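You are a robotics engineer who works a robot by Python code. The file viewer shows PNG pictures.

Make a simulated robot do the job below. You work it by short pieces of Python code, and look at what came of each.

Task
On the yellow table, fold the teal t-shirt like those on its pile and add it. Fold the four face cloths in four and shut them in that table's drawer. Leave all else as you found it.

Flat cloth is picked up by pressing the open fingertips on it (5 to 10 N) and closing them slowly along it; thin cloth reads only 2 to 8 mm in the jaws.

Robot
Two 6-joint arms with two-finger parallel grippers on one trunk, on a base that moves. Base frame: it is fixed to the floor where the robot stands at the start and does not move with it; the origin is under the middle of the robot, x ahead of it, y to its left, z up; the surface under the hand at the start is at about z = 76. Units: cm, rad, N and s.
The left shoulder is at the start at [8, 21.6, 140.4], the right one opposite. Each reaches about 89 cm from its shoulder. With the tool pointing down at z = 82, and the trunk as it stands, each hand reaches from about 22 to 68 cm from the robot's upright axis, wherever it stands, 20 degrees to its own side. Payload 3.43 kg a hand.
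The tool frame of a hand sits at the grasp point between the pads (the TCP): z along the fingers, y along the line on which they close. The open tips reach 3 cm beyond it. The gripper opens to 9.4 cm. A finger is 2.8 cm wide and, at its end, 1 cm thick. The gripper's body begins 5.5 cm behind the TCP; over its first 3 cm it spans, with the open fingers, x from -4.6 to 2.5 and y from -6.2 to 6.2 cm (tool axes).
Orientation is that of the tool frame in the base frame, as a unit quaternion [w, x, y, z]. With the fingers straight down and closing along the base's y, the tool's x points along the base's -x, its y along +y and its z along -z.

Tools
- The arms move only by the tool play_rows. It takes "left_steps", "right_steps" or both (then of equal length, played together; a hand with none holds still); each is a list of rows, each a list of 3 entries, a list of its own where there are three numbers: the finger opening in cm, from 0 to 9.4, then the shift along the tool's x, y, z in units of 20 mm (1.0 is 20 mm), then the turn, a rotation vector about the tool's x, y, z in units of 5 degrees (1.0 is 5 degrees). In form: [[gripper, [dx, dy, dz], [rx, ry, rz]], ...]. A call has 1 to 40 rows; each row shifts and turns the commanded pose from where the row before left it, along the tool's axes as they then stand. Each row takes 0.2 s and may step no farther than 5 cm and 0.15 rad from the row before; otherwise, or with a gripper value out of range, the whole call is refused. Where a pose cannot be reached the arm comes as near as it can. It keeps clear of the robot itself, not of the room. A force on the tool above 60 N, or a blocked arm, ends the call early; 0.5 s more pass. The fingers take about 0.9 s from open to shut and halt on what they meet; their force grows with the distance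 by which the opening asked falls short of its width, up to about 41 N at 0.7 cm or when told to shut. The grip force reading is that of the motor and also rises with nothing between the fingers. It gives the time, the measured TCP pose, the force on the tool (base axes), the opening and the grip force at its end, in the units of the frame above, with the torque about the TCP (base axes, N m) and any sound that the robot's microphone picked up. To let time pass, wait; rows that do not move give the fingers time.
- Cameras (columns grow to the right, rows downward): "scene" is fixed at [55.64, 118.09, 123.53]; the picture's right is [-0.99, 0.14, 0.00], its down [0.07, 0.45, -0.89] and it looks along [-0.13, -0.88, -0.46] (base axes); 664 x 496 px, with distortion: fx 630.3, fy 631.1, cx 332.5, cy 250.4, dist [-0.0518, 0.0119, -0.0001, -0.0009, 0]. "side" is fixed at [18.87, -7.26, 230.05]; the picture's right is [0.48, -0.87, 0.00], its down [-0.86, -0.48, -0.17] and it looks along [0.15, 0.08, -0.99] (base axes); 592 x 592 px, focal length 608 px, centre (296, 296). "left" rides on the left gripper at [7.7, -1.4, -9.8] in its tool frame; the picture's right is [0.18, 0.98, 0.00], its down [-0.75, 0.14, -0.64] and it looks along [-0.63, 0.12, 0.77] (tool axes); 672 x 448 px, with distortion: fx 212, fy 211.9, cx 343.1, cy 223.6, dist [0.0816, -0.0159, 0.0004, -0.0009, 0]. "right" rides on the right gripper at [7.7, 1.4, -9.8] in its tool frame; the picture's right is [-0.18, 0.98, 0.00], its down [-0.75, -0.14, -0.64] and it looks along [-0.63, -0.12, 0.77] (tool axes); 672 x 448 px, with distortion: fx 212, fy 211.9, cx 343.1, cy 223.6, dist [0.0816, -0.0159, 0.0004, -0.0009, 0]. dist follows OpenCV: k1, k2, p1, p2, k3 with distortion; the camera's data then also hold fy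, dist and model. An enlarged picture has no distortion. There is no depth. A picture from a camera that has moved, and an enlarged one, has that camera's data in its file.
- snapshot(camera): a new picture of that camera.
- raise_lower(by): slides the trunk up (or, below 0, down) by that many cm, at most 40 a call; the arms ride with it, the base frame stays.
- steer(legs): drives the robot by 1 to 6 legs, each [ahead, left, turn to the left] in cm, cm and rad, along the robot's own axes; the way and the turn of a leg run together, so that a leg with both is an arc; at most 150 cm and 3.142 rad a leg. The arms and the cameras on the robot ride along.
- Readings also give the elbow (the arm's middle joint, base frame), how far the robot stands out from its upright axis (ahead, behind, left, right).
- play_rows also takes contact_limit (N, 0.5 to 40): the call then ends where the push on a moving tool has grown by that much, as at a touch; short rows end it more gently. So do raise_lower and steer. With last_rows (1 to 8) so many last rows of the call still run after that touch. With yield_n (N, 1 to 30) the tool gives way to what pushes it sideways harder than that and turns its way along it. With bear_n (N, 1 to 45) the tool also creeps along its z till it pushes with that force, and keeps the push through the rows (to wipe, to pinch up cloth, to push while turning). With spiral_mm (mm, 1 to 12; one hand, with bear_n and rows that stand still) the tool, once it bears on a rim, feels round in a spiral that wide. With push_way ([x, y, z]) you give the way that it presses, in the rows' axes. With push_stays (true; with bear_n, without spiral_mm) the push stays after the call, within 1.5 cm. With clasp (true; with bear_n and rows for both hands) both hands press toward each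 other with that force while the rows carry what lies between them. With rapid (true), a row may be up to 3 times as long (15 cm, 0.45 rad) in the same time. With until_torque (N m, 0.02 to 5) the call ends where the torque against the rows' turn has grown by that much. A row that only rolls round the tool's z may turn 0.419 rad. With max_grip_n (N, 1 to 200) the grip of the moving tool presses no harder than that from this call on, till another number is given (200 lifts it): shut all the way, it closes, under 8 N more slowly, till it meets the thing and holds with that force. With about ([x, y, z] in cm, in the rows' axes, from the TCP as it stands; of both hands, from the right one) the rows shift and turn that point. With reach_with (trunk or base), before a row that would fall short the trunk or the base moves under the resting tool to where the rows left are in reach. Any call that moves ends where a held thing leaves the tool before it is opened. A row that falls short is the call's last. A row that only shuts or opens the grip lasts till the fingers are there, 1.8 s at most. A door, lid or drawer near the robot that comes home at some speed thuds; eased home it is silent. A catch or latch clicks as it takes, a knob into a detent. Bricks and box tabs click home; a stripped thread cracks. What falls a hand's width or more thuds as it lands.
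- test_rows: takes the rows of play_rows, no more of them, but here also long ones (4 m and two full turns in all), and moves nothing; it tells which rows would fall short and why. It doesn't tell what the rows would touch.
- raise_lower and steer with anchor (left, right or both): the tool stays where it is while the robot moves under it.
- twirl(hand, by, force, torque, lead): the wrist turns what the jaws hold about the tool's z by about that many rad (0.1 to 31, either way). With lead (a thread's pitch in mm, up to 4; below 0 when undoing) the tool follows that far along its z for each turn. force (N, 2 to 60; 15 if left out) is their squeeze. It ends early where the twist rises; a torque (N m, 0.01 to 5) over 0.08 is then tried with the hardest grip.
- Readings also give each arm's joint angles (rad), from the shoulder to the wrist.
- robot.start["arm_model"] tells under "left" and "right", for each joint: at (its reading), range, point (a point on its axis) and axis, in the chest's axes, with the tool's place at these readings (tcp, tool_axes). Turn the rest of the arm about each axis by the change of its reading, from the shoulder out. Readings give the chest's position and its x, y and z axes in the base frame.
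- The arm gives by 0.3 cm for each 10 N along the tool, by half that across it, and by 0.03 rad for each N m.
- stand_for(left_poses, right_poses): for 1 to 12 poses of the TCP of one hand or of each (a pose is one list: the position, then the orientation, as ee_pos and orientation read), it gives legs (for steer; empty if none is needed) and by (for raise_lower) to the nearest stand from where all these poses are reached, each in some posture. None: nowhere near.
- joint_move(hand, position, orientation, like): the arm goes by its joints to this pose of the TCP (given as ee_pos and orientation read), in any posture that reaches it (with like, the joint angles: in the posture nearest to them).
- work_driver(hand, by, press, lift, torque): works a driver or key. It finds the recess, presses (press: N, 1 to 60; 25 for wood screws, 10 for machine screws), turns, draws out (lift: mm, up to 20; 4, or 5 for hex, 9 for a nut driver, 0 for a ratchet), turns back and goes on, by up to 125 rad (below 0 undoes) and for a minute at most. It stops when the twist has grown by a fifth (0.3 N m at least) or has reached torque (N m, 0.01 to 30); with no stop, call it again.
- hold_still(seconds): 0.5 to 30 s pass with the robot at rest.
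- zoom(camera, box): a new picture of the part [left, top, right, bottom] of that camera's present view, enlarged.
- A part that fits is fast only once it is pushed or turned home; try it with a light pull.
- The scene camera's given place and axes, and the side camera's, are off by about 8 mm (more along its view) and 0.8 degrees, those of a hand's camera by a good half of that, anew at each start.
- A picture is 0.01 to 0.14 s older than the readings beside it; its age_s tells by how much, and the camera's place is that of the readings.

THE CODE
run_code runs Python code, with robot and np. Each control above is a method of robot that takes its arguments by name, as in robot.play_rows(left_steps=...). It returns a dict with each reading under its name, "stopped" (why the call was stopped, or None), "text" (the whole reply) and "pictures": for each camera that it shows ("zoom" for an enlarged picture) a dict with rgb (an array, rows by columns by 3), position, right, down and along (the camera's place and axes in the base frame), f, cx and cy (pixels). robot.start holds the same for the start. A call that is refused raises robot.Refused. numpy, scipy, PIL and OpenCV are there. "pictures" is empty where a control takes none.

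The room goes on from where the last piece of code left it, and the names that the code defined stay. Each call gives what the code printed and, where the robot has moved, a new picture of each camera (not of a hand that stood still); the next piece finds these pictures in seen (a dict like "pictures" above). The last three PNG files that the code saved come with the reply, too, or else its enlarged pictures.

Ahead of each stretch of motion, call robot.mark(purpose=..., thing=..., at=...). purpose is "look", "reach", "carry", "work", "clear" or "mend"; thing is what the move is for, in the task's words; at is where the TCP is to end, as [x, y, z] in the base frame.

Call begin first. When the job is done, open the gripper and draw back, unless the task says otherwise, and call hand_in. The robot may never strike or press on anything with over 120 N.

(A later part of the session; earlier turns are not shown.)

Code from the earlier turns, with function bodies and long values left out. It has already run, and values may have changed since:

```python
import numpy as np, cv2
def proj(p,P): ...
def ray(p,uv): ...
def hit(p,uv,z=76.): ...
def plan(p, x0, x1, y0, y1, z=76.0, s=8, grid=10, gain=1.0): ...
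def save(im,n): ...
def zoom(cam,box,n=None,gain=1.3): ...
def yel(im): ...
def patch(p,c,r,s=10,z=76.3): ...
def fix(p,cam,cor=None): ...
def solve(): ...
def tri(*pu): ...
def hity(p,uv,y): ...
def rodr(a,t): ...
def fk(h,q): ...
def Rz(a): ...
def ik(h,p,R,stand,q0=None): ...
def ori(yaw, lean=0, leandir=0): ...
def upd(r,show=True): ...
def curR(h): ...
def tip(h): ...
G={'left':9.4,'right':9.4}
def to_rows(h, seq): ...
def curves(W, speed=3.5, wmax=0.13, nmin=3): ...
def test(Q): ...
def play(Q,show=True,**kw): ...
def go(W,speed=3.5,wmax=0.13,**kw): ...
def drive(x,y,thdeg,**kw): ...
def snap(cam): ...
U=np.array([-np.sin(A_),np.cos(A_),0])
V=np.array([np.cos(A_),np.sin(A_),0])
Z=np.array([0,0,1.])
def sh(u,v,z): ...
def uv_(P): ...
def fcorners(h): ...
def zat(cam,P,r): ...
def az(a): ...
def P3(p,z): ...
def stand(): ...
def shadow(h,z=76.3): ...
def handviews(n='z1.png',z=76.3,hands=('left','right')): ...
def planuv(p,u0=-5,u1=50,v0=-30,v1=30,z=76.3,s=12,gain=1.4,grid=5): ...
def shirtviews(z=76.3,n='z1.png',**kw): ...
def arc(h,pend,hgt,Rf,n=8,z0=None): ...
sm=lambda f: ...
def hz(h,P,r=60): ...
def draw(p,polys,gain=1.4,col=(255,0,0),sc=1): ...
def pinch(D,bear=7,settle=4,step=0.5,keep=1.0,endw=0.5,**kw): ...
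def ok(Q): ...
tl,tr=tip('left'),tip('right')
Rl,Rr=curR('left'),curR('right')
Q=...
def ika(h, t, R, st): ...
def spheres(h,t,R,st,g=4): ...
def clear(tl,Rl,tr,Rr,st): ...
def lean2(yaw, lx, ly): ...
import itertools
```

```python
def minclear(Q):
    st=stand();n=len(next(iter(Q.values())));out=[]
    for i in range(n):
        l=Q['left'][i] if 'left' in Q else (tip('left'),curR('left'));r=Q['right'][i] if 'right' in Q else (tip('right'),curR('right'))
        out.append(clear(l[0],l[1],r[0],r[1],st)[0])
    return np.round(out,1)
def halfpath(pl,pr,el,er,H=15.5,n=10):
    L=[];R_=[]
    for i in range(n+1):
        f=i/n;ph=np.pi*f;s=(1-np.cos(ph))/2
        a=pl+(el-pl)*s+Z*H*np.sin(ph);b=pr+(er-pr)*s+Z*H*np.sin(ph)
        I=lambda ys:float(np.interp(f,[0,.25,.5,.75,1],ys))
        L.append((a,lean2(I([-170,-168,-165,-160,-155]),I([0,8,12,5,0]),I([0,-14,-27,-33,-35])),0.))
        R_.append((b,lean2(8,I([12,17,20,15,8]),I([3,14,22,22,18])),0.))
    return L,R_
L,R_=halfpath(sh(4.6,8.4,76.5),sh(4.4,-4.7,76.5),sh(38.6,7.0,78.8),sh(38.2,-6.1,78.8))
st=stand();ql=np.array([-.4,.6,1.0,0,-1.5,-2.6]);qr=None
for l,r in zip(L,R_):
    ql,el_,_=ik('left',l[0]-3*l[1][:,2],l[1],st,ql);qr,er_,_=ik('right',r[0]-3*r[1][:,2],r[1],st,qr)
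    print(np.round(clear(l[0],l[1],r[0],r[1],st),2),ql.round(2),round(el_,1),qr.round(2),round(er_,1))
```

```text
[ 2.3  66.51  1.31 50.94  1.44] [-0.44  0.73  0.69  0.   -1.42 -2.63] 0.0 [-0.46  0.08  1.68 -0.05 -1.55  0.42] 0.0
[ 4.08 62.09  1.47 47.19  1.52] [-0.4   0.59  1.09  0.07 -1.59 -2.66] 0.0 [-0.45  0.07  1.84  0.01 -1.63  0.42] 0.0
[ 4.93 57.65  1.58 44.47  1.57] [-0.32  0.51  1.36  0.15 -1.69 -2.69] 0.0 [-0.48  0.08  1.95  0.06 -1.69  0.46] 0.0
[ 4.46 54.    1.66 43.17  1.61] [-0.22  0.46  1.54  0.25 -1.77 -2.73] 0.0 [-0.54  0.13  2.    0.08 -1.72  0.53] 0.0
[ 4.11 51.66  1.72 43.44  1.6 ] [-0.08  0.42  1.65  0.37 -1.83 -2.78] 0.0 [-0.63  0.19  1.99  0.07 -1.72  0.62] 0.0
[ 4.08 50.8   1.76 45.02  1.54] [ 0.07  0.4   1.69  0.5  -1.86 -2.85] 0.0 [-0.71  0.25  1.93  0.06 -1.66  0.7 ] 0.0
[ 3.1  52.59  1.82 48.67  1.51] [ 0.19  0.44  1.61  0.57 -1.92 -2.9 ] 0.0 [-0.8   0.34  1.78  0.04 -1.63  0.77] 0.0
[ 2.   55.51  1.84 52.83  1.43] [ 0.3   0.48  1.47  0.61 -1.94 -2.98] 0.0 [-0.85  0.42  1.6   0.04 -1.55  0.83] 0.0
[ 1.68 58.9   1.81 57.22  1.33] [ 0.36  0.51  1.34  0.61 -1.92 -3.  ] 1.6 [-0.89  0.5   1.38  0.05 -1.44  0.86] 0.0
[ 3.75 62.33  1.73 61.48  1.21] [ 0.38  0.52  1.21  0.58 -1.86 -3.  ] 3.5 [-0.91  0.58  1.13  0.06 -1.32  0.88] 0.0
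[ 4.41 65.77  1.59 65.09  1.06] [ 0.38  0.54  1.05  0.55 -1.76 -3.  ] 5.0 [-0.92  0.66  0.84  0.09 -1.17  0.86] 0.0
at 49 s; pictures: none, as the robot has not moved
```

```python
def halfpath(pl,pr,el,er,H=15.5,n=10):
    L=[];R_=[]
    for i in range(n+1):
        f=i/n;ph=np.pi*f;s=(1-np.cos(ph))/2
        a=pl+(el-pl)*s+Z*H*np.sin(ph);b=pr+(er-pr)*s+Z*H*np.sin(ph)
        I=lambda ys:float(np.interp(f,[0,.25,.5,.75,1],ys))
        b=b-U*I([0,0.5,1.5,2.5,0])
        L.append((a,lean2(I([2,0,-2,-2,0]),I([0,6,10,4,0]),I([0,-15,-28,-35,-35])),0.))
        R_.append((b,lean2(8,I([14,19,21,15,8]),I([3,14,22,24,18])),0.))
    return L,R_
L,R_=halfpath(sh(4.6,9.0,76.5),sh(4.4,-5.8,76.5),sh(38.6,7.6,78.8),sh(38.2,-7.2,78.8))
ql=None;qr=None
for l,r in zip(L,R_):
    ql,el_,_=ik('left',l[0]-3*l[1][:,2],l[1],st,ql);qr,er_,_=ik('right',r[0]-3*r[1][:,2],r[1],st,qr)
    print(np.round(clear(l[0],l[1],r[0],r[1],st),2),ql.round(2),round(el_,1),qr.round(2),round(er_,1))
gL=sh(3.3,9.0,0);gR=sh(3.0,-5.8,0)
Q=curves({'left':[(tip('left')+Z*4+V*1,ori(-82),4.6),(sh(20,6,84),lean2(-40,4,-4),4.2),(P3(gL,81)+U*1.5,lean2(0,2,0),4.2),(P3(gL,79.3),lean2(2,0,0),4.2)],
 'right':[(tip('right')+Z*3.5,ori(-58),4.6),(sh(3,-5,82),lean2(-20,10,3),4.2),(P3(gR,81),lean2(8,14,3),4.2),(P3(gR,79.5),lean2(8,14,3),4.2)]})
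print(minclear(Q));test(Q)
```

```text
[ 1.13 66.99  1.28 49.8   1.41] [-0.43  0.77  0.63  0.   -1.39  0.36] 0.0 [-0.49  0.03  1.73 -0.07 -1.52  0.45] 0.0
[ 1.38 62.79  1.46 45.93  1.49] [-0.39  0.62  1.04  0.08 -1.58  0.31] 0.0 [-0.47  0.02  1.89 -0.01 -1.6   0.43] 0.0
[ 2.5  58.64  1.58 43.09  1.55] [-0.31  0.54  1.3   0.17 -1.7   0.25] 0.0 [-0.49  0.03  2.    0.03 -1.66  0.46] 0.0
[ 3.51 55.19  1.67 41.68  1.59] [-0.21  0.49  1.48  0.28 -1.78  0.18] 0.0 [-0.55  0.08  2.05  0.06 -1.7   0.53] 0.0
[ 4.38 52.93  1.74 41.8   1.59] [-0.07  0.46  1.59  0.4  -1.84  0.1 ] 0.0 [-0.63  0.14  2.05  0.06 -1.71  0.61] 0.0
[ 5.42 52.12  1.77 43.21  1.55] [ 0.07  0.44  1.63  0.52 -1.87 -0.  ] 0.0 [-0.71  0.19  2.    0.05 -1.66  0.69] 0.0
[ 4.46 53.88  1.83 46.49  1.52] [ 0.2   0.47  1.55  0.59 -1.92 -0.1 ] 0.0 [-0.78  0.28  1.87  0.05 -1.64  0.76] 0.0
[ 3.84 56.76  1.84 50.28  1.44] [ 0.3   0.51  1.4   0.63 -1.94 -0.21] 0.0 [-0.83  0.34  1.71  0.07 -1.56  0.81] 0.0
[ 3.2  60.    1.8  54.89  1.35] [ 0.37  0.55  1.22  0.62 -1.9  -0.34] 0.0 [-0.88  0.42  1.5   0.07 -1.46  0.85] 0.0
[ 4.51 63.12  1.71 60.02  1.23] [ 0.41  0.6   1.01  0.59 -1.81 -0.44] 0.0 [-0.92  0.52  1.22  0.07 -1.35  0.88] 0.0
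[ 4.2  66.24  1.56 64.51  1.08] [ 0.42  0.68  0.72  0.55 -1.66 -0.55] 0.0 [-0.93  0.63  0.9   0.08 -1.2   0.88] 0.0
[17.7 17.6 16.3 14.4 13.  11.9  9.5  8.   6.9  6.6  4.4  2.8  1.1  0.9
  1.1]
15 rows: every row is in reach
at 49 s; pictures: scene, side
```

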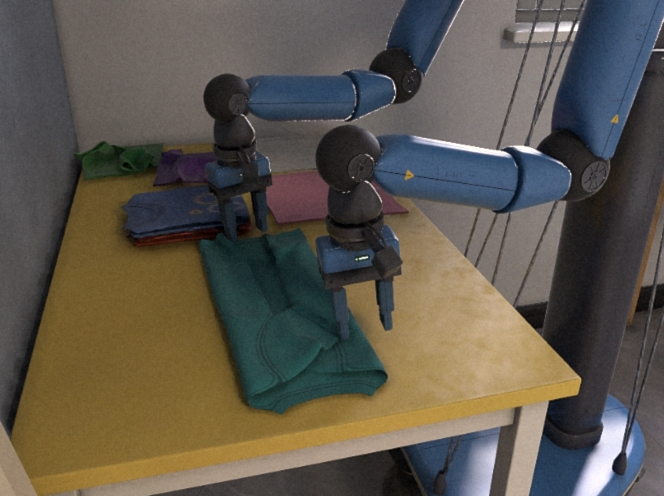

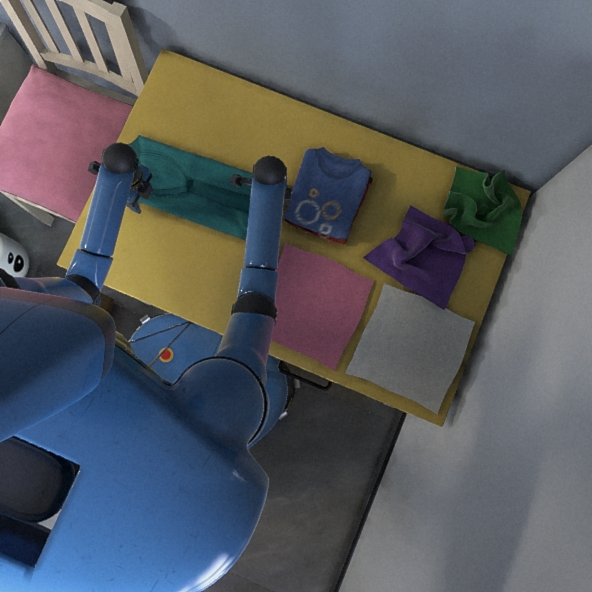

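```python
robot.mark(purpose='reach',thing='teal t-shirt (hem corners)',at=P3(gL,81.5).tolist())
Q=curves({'left':[(tip('left')+Z*4+V*1,ori(-82),4.6),(sh(20,6,85),lean2(-40,4,-4),4.2),(P3(gL,82.5)+U*1.5,lean2(0,2,0),4.2),(P3(gL,80.7),lean2(2,0,0),4.2)],
 'right':[(tip('right')+Z*3.5,ori(-58),4.6),(sh(3,-5.5,82.5),lean2(-20,12,3),4.2),(P3(gR,82),lean2(8,15,2),4.2),(P3(gR,80.7),lean2(8,15,2),4.2)]})
print(minclear(Q));play(ok(Q),show=False)
upd(robot.raise_lower(by=-2))
handviews(z=76.6)
save(draw(zat('scene',sh(3,1,82),70),[],gain=1.7),'z2.png')
```

```text
[17.7 17.6 16.3 14.4 13.  12.3  9.8  8.5  7.4  7.1  4.8  3.2  1.4  1.2
  1.3]
t 53.6 stop None base [1.47, 21.85, 0.104] chest [1.23, 22.05, 130.89]
  left tip [62.25 24.12 78.71] F [-0.4, 0.9, -0.8] w 4.25 gf 0.0 q [-0.459, 0.752, 0.0, 0.787, -0.002, -1.543, 0.382] elb [32.6, 34.9, 107.0]
  right tip [47.65 22.35 78.75] F [0.7, -1.8, 0.8] w 4.25 gf 0.0 q [-0.464, 0.026, 0.0, 1.871, -0.087, -1.648, 0.422] elb [15.4, 4.0, 94.8]
at 54 s; pictures: scene, right, left, side, z1.png, z2.png
```

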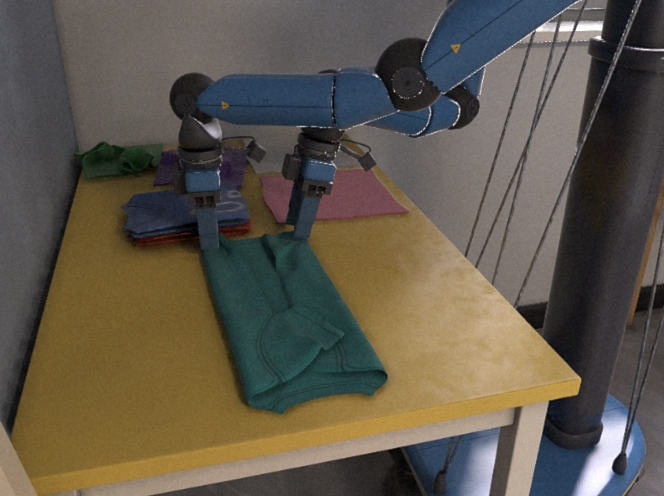

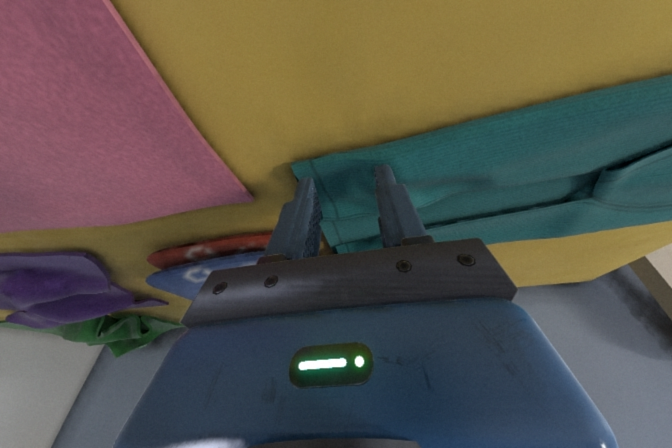

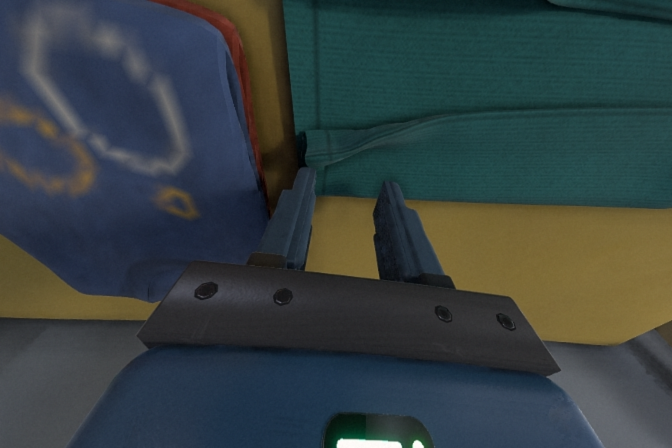

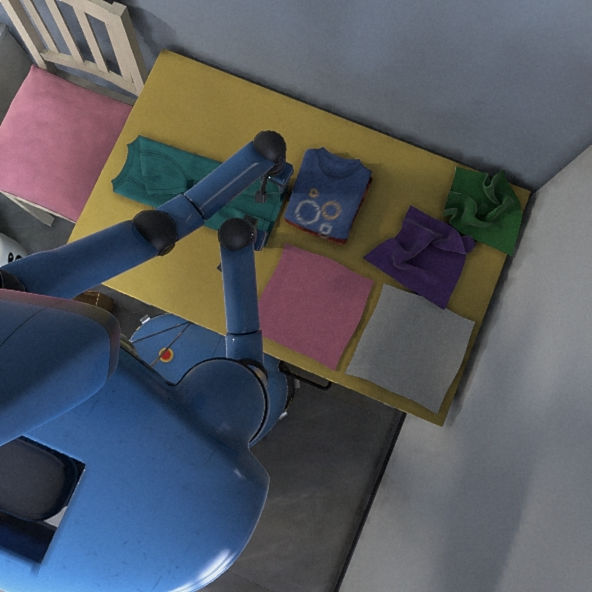

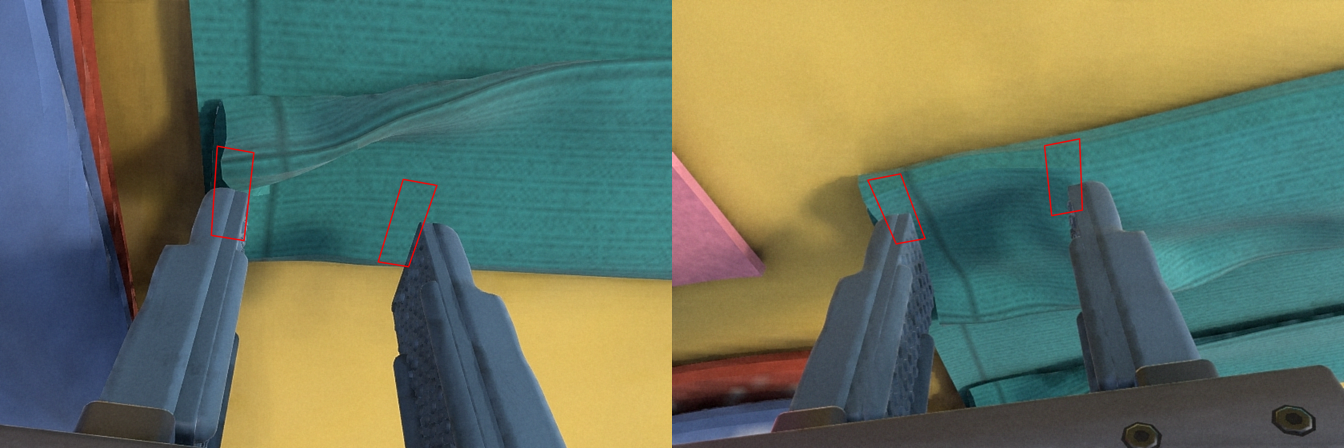

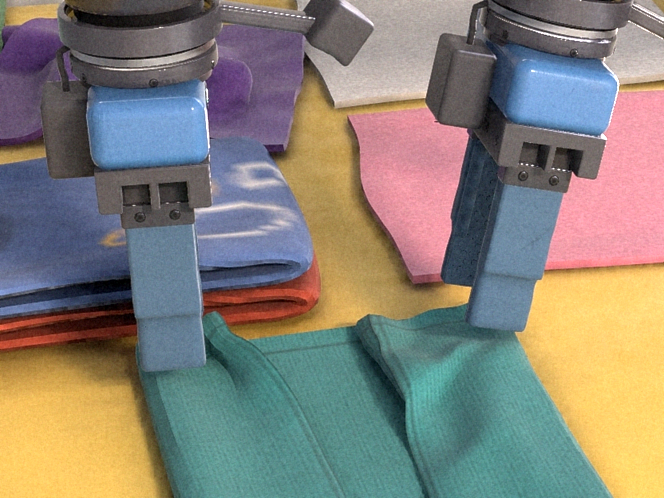

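```python
gL=sh(3.3,8.9,0);gR=sh(2.85,-5.7,0)
play(ok(curves({'left':[(P3(gL,76.8),lean2(2,0,0),4.2)],'right':[(P3(gR,77.0),lean2(8,15,1),4.2)]},speed=1.5)),show=False)
robot.mark(purpose='work',thing='teal t-shirt (pinch up the hem)',at=P3(gL+U*1.7,79.4).tolist())
r=pinch({'left':az(92),'right':az(98)},bear=8,endw=0.8)
handviews(z=None);print(uv_(tip('left')),uv_(tip('right')))
save(draw(zat('scene',sh(3,1,79),60),[],gain=1.7),'z2.png')
```

```text
t 57.8 stop None base [1.46, 21.85, 0.104] chest [1.1, 21.99, 130.89]
  left tip [62.31 25.69 76.46] F [-0.8, -3.6, 7.7] w 0.75 gf 14.7 q [-0.429, 0.738, 0.0, 0.737, 0.005, -1.47, 0.356] elb [32.61, 35.8, 106.6]
  right tip [47.69 23.81 76.67] F [0.9, -2.0, 8.1] w 0.66 gf 11.7 q [-0.51, 0.044, 0.0, 1.784, -0.119, -1.583, 0.459] elb [15.8, 4.5, 94.9]
  > left joints allow a turn about the tool's z of: [3.316, -2.618]
  > right joints allow a turn about the tool's z of: [2.443, -3.316]
[4.7955824  9.12255641] [ 4.48738648 -5.61265886]
at 58 s; pictures: scene, right, left, side, z1.png, z2.png
```

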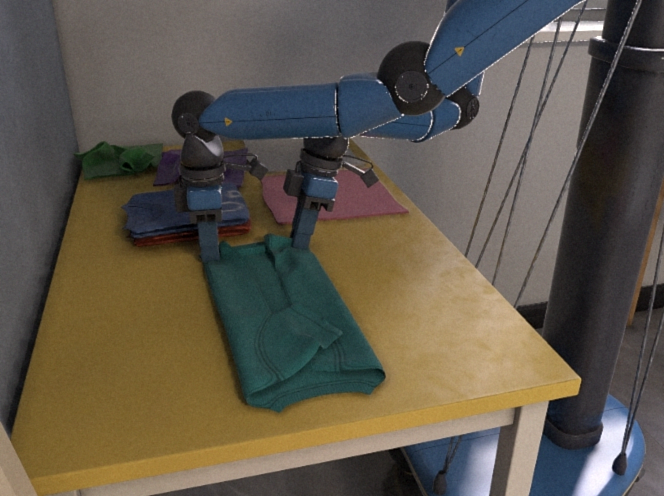

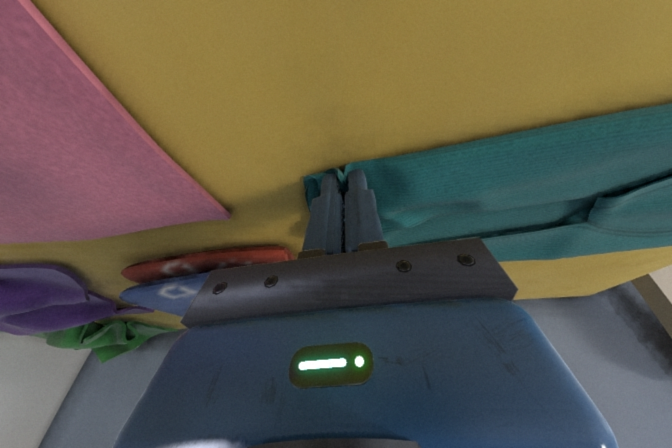

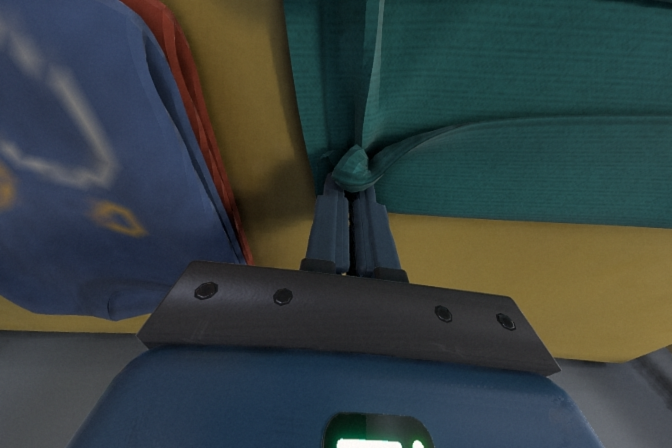

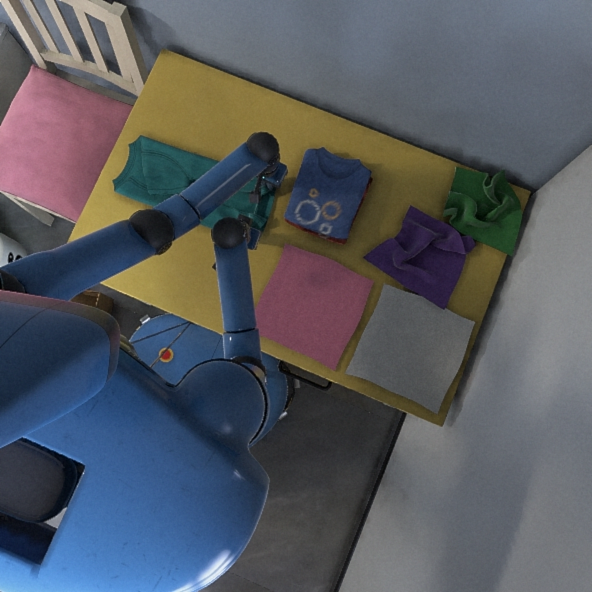

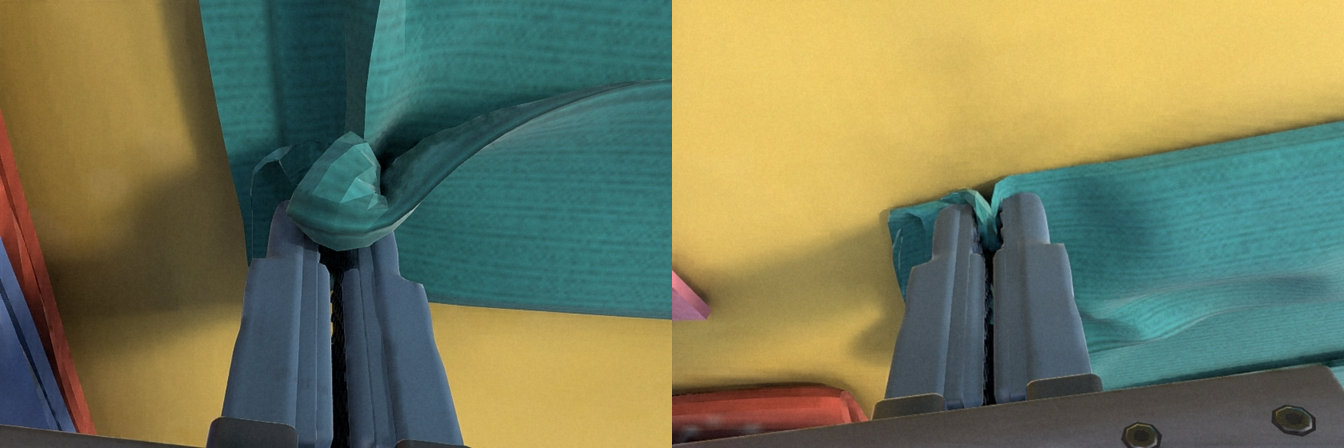

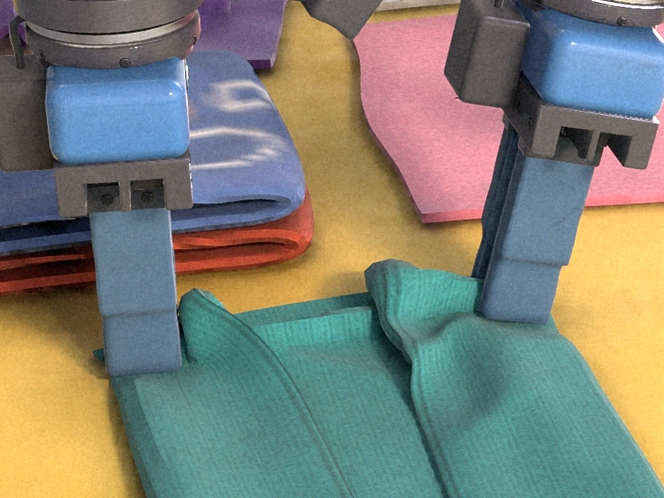

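```python
eL=sh(37.7,7.6,79.0);eR=sh(37.3,-7.0,79.0)
L,R_=halfpath(tip('left'),tip('right'),eL,eR,H=14.5)
Q=curves({'left':L[1:],'right':R_[1:]},speed=2.4)
print(minclear(Q));ok(Q)
robot.mark(purpose='work',thing='teal t-shirt (fold in half)',at=(eL+3*Z).tolist())
play(Q)
shirtviews(z=77.5,u0=10,u1=52,v0=-18,v1=18,s=15);handviews('z2.png',z=None)
save(draw(zat('scene',sh(33,0,78),90),[],gain=1.6),'z3.png')
```

```text
[1.1 1.1 1.4 1.9 2.5 3.2 3.4 3.8 4.2 4.7 5.3 5.3 4.9 4.5 4.2 3.8 3.3 2.9
 2.9 3.5 4.1 4.  4. ]
t 63.0 stop None base [1.46, 21.85, 0.104] chest [1.26, 22.06, 130.89]
  left tip [57.16 58.46 78.57] F [-1.9, 0.6, 1.0] w 0.7 gf 13.6 q [0.401, 0.642, 0.0, 0.852, 0.557, -1.731, -0.485] elb [28.4, 56.4, 104.1]
  right tip [42.71 56.38 78.85] F [1.3, -0.7, 0.9] w 0.64 gf 9.4 q [-0.915, 0.599, 0.0, 1.025, 0.087, -1.286, 0.876] elb [23.7, 21.5, 103.0]
  > left joints allow a turn about the tool's z of: [2.443, -3.491]
  > right joints allow a turn about the tool's z of: [0.873, -3.84]
at 64 s; pictures: scene, right, left, side, z1.png, z2.png, z3.png
```

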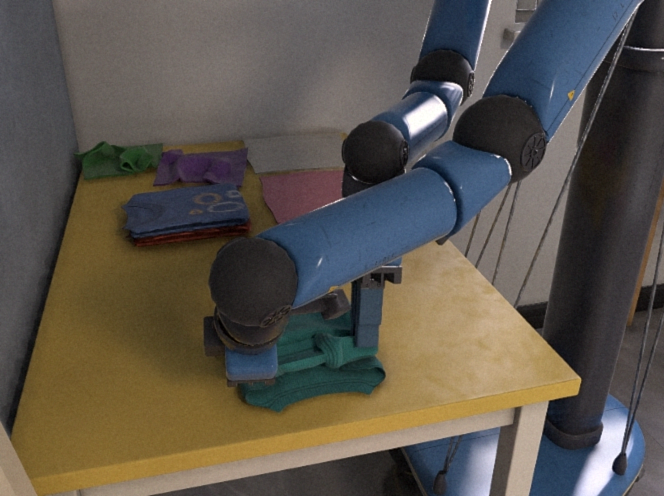

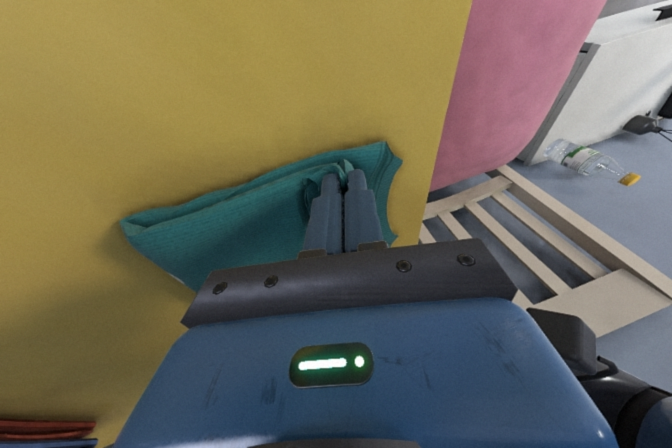

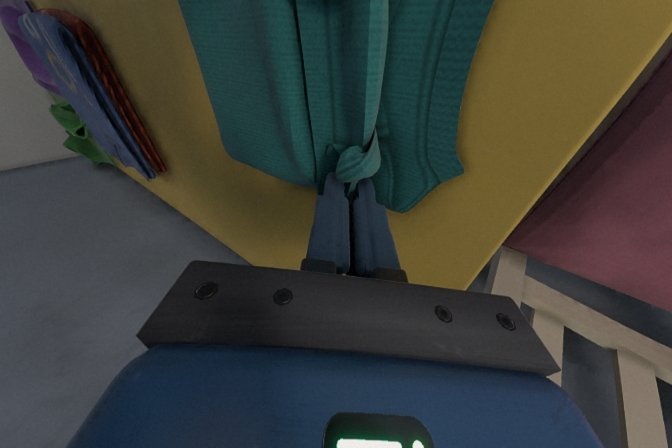

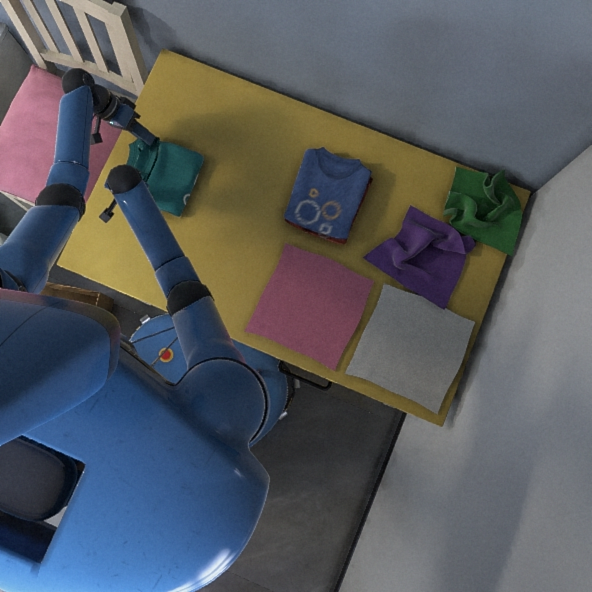

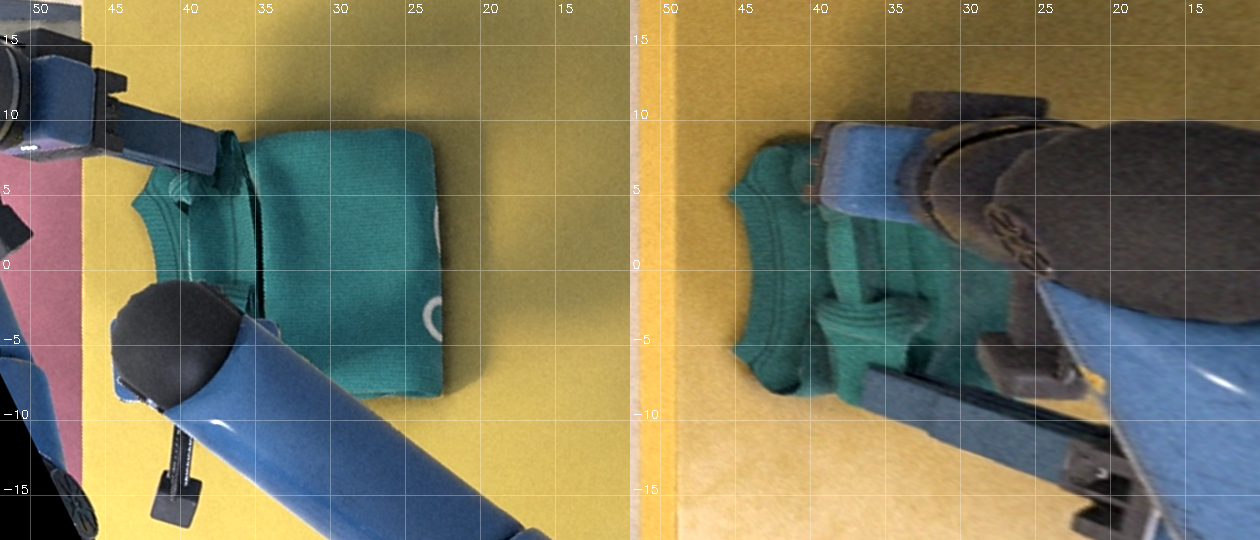

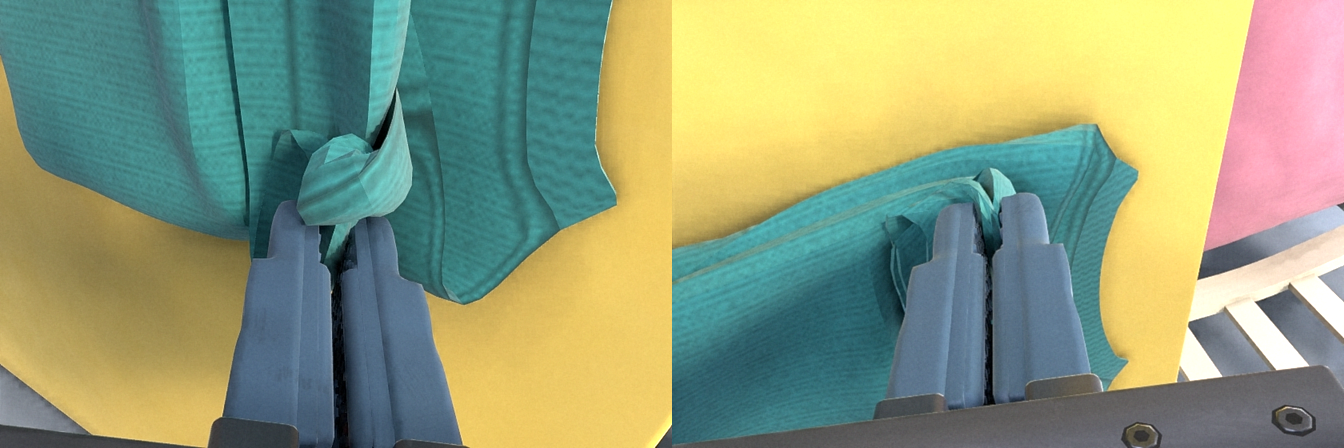

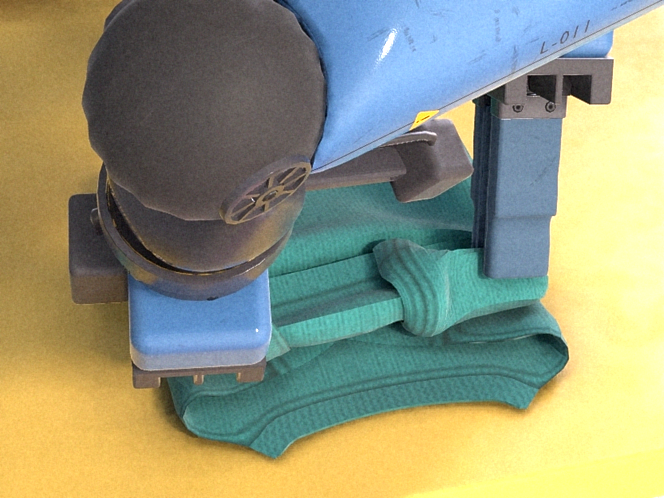

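```python
tl,tr=tip('left'),tip('right');Rl,Rr=curR('left'),curR('right')
robot.mark(purpose='clear',thing='teal t-shirt (hem)',at=sh(45,7,88).tolist())
Q=curves({'left':[(tl+U*1.0+Z*1.7,Rl,4.2),(tl+U*4.5+Z*3.3,Rl,4.2)],'right':[(tr+U*1.2+Z*.55,Rr,4.4),(tr+U*1.3+Z*.6,Rr,4.4)]},speed=0.7)
print(minclear(Q));play(ok(Q))
handviews('z2.png',z=None);shirtviews(z=78,u0=10,u1=52,v0=-18,v1=18,s=15)
save(draw(zat('scene',sh(36,0,78),70),[],gain=1.6),'z3.png')
```

```text
[3.9 3.6 3.4 3.5 3.7 3.9 4.2 4.6 5.  5.3 5.4]
t 66.6 stop None base [1.46, 21.85, 0.104] chest [1.26, 22.07, 130.89]
  left tip [56.64 62.94 81.84] F [-0.4, -0.6, -1.2] w 4.2 gf 0.0 q [0.476, 0.707, 0.0, 0.834, 0.552, -1.815, -0.522] elb [28.8, 58.9, 105.8]
  right tip [42.66 57.64 79.37] F [1.5, -1.2, 1.3] w 4.42 gf 0.0 q [-0.927, 0.639, 0.0, 0.97, 0.084, -1.274, 0.888] elb [24.1, 22.6, 104.0]
  > left joints allow a turn about the tool's z of: [2.443, -3.491]
  > right joints allow a turn about the tool's z of: [2.094, -3.84]
at 67 s; pictures: scene, right, left, side, z2.png, z1.png, z3.png
```

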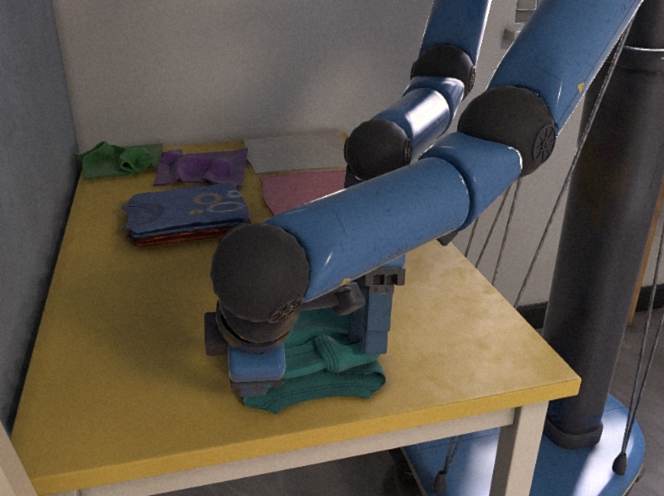

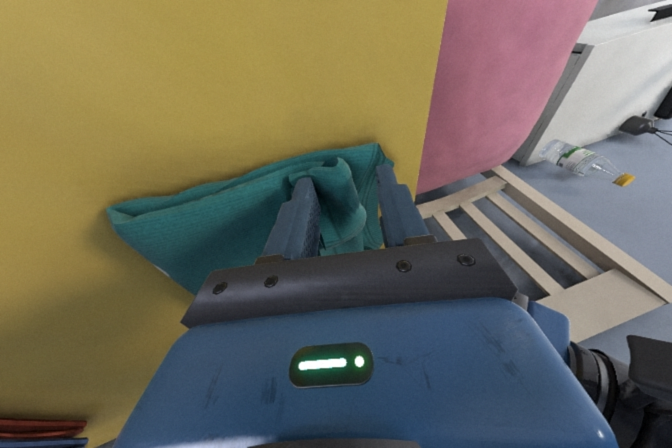

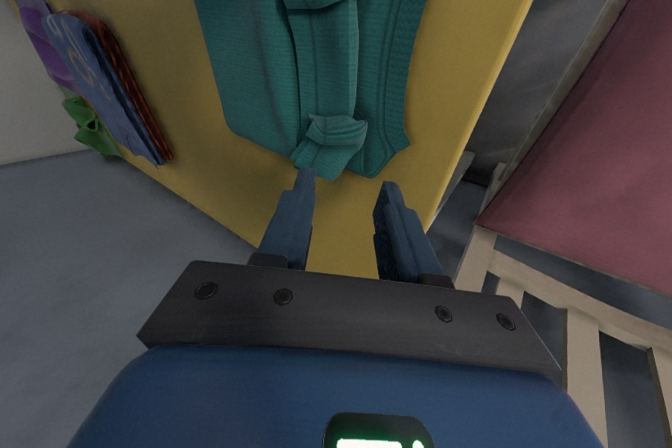

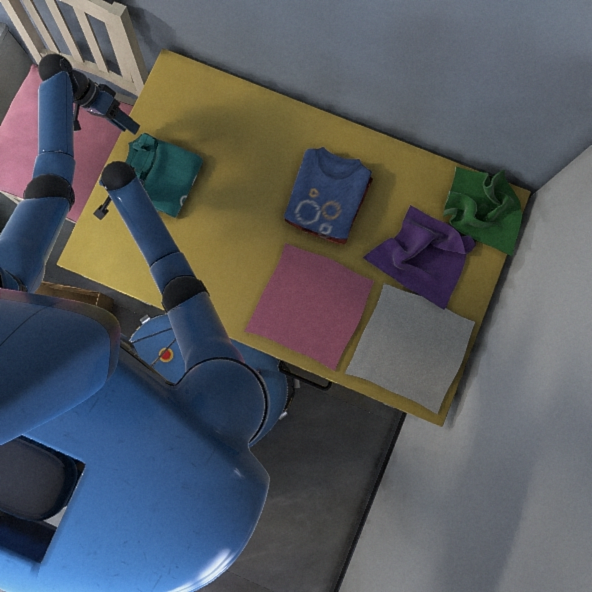

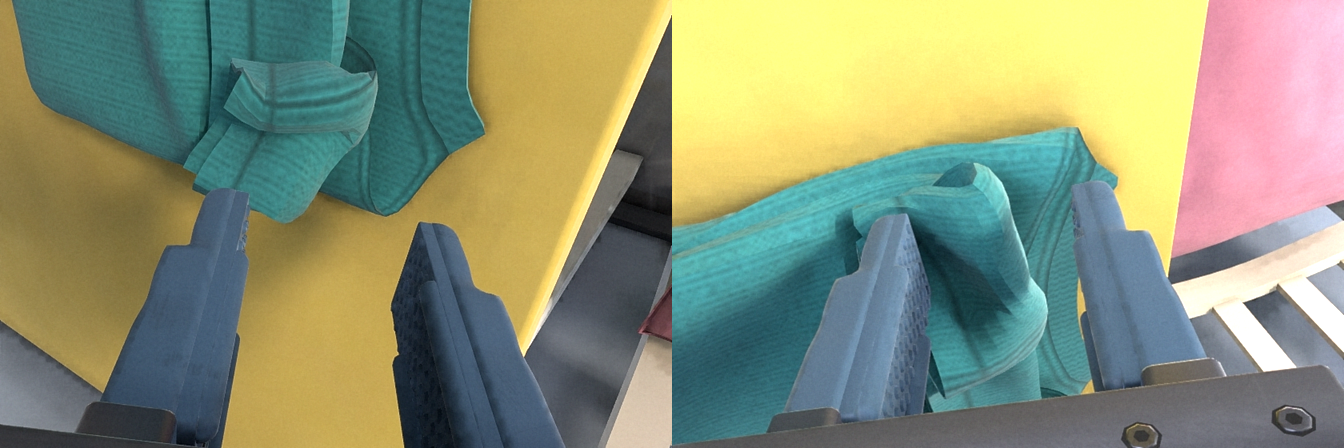

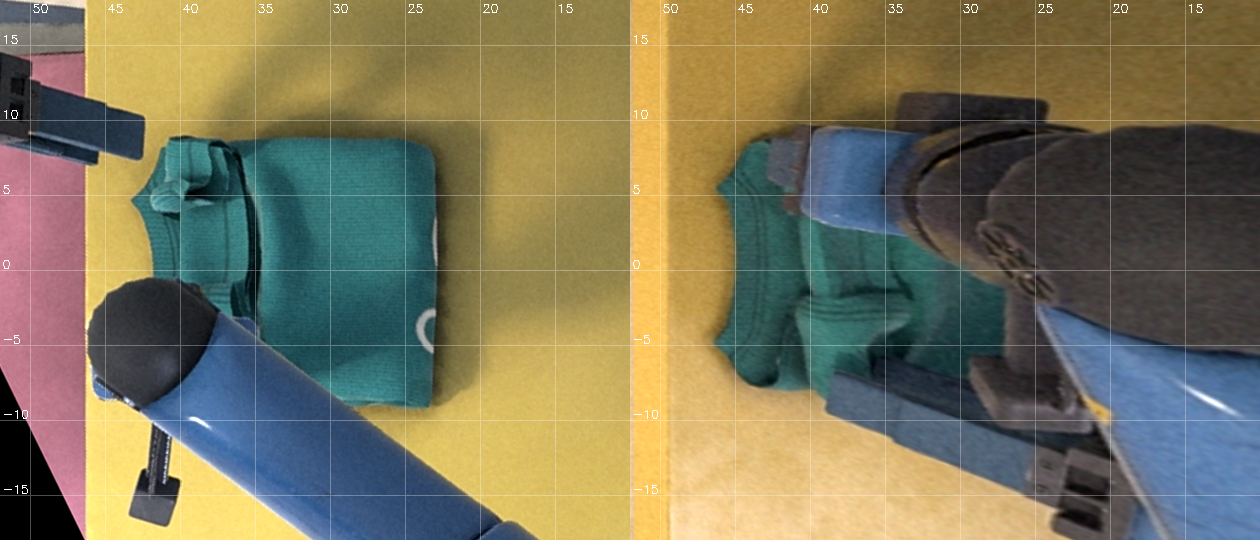

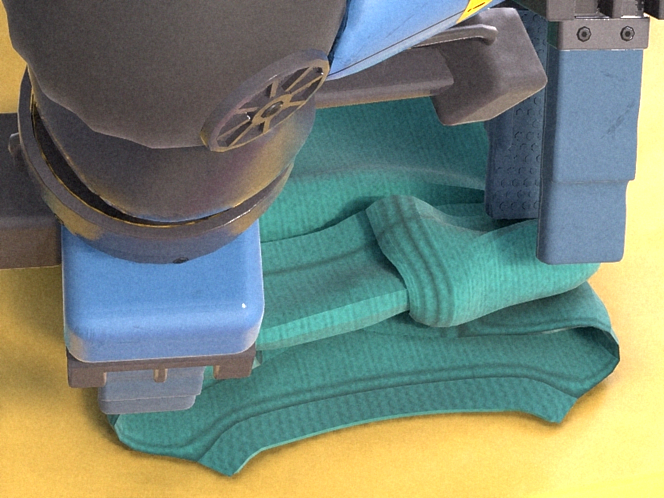

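```python
tl,tr=tip('left'),tip('right');Rl,Rr=curR('left'),curR('right')
RL=lean2(-84,0,-10);RR=lean2(8,5,28)
Q=curves({'left':[(sh(42,5,85),lean2(-30,0,-30),6.0),(sh(38,1.5,84.5),lean2(-70,0,-18),8.0),(sh(33,0.3,82),RL,8.0),(sh(32.7,0.3,79.6),RL,8.0)],
 'right':[(sh(36.5,-6.5,83),lean2(8,8,20),4.4),(sh(28,-3,82.5),lean2(8,6,26),2.5),(sh(25.3,0,80),RR,1.3),(sh(26,0.3,78.2),RR,1.3)]},speed=3)
print(minclear(Q));ok(Q)
robot.mark(purpose='reach',thing='teal t-shirt (steady it and reach behind the hem)',at=sh(33,0.3,82.6).tolist())
play(Q,show=False)
def still(h,n): return [[G[h],[0,0,0],[0,0,0]] for _ in range(n)]
r=upd(robot.play_rows(right_steps=still('right',6),bear_n=5,push_stays=True,push_way=(curR('right').T@(-Z)).tolist()))
shirtviews(z=78,u0=10,u1=52,v0=-18,v1=18,s=15)
save(draw(zat('scene',sh(34,0,78),75),[],gain=1.6),'z3.png');save(draw(snap('left'),shadow('left',77.8),gain=1.7,sc=2),'z2.png')
```

```text
[5.4 5.5 4.9 4.3 4.2 4.7 5.5 5.6 5.4 5.4 5.3 4.3 3.2 2.4 2. ]
Traceback (most recent call last):
  File "code36", line 6, in <module>
    print(minclear(Q));ok(Q)
                       ~~^^^
  File "code26", line 5, in ok
    if 'every row is in reach' not in r['text']: raise RuntimeError(r['text'])
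                                                 ^^^^^^^^^^^^^^^^^^^^^^^^^^^^^
RuntimeError: left hand would fall short: row 9 (row 9: joint 5 at its end (1 is at the shoulder); short by 1.2 cm and 0.122 rad; no clear posture reaches the last pose from here; it does with the base 0.0 cm ahead and -10.0 to the left; with reach_with the robot looks for a place from which the rows are in reach)
at 67 s; pictures: scene, side
```

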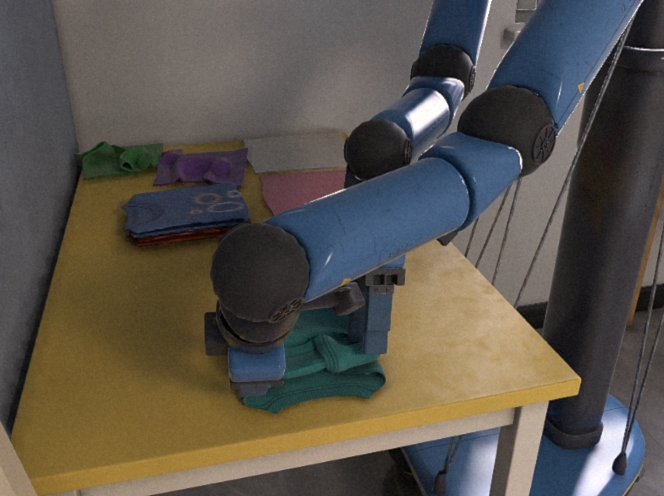

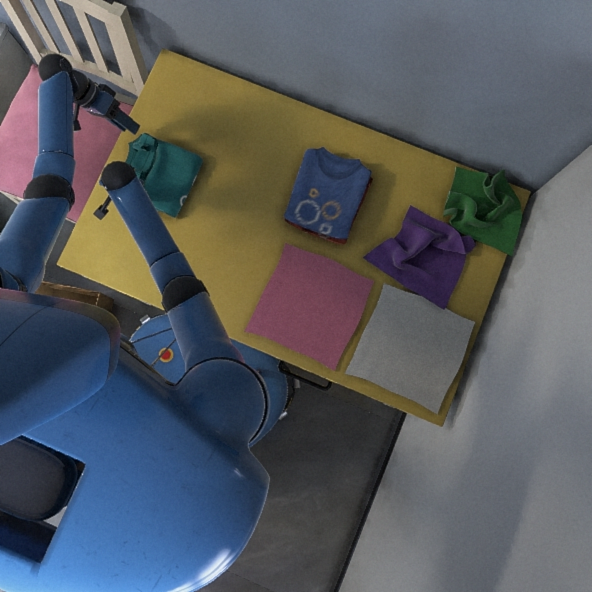

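```python
Q=curves({'left':[(sh(42,5,84),lean2(-30,6,-29),6.0),(sh(38,1.5,83.3),lean2(-70,8,-18),8.0),(sh(33,0.3,81.5),lean2(-84,4,-10),8.0),(sh(32.7,0.3,79.6),RL,8.0)],
 'right':[(sh(36.5,-6.5,83),lean2(8,8,20),4.4),(sh(28,-3,82.5),lean2(8,6,26),2.5),(sh(25.3,0,80),RR,1.3),(sh(26,0.3,78.2),RR,1.3)]},speed=3)
print(minclear(Q));ok(Q)
robot.mark(purpose='reach',thing='teal t-shirt (steady it and reach behind the hem)',at=sh(33,0.3,82.6).tolist())
play(Q,show=False)
def still(h,n): return [[G[h],[0,0,0],[0,0,0]] for _ in range(n)]
r=upd(robot.play_rows(right_steps=still('right',6),bear_n=5,push_stays=True,push_way=(curR('right').T@(-Z)).tolist()))
shirtviews(z=78,u0=10,u1=52,v0=-18,v1=18,s=15)
save(draw(zat('scene',sh(34,0,78),75),[],gain=1.6),'z3.png');save(draw(snap('left'),shadow('left',77.8),gain=1.7,sc=2),'z2.png')
```

```text
[5.4 5.4 4.6 3.8 3.6 3.9 4.5 5.5 5.2 5.1 5.2 5.2 4.3 3.2 2.4 2. ]
t 71.8 stop None base [1.46, 21.85, 0.104] chest [1.23, 22.06, 130.89]
  left tip [50.56 52.48 79.61] F [-1.5, -0.5, 0.3] w 8.01 gf 0.1 q [0.168, 0.276, 0.0, 1.59, 0.183, -1.888, -1.688] elb [19.8, 48.0, 97.0]
  right tip [51.26 45.88 77.52] F [1.2, -2.2, 3.2] w 1.32 gf 0.0 q [-0.597, 0.456, 0.0, 1.175, 0.363, -1.286, 0.524] elb [26.2, 14.0, 100.0]
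  > right joints allow a turn about the tool's z of: [2.443, -3.491]
at 72 s; pictures: scene, right, left, side, z1.png, z3.png, z2.png
```

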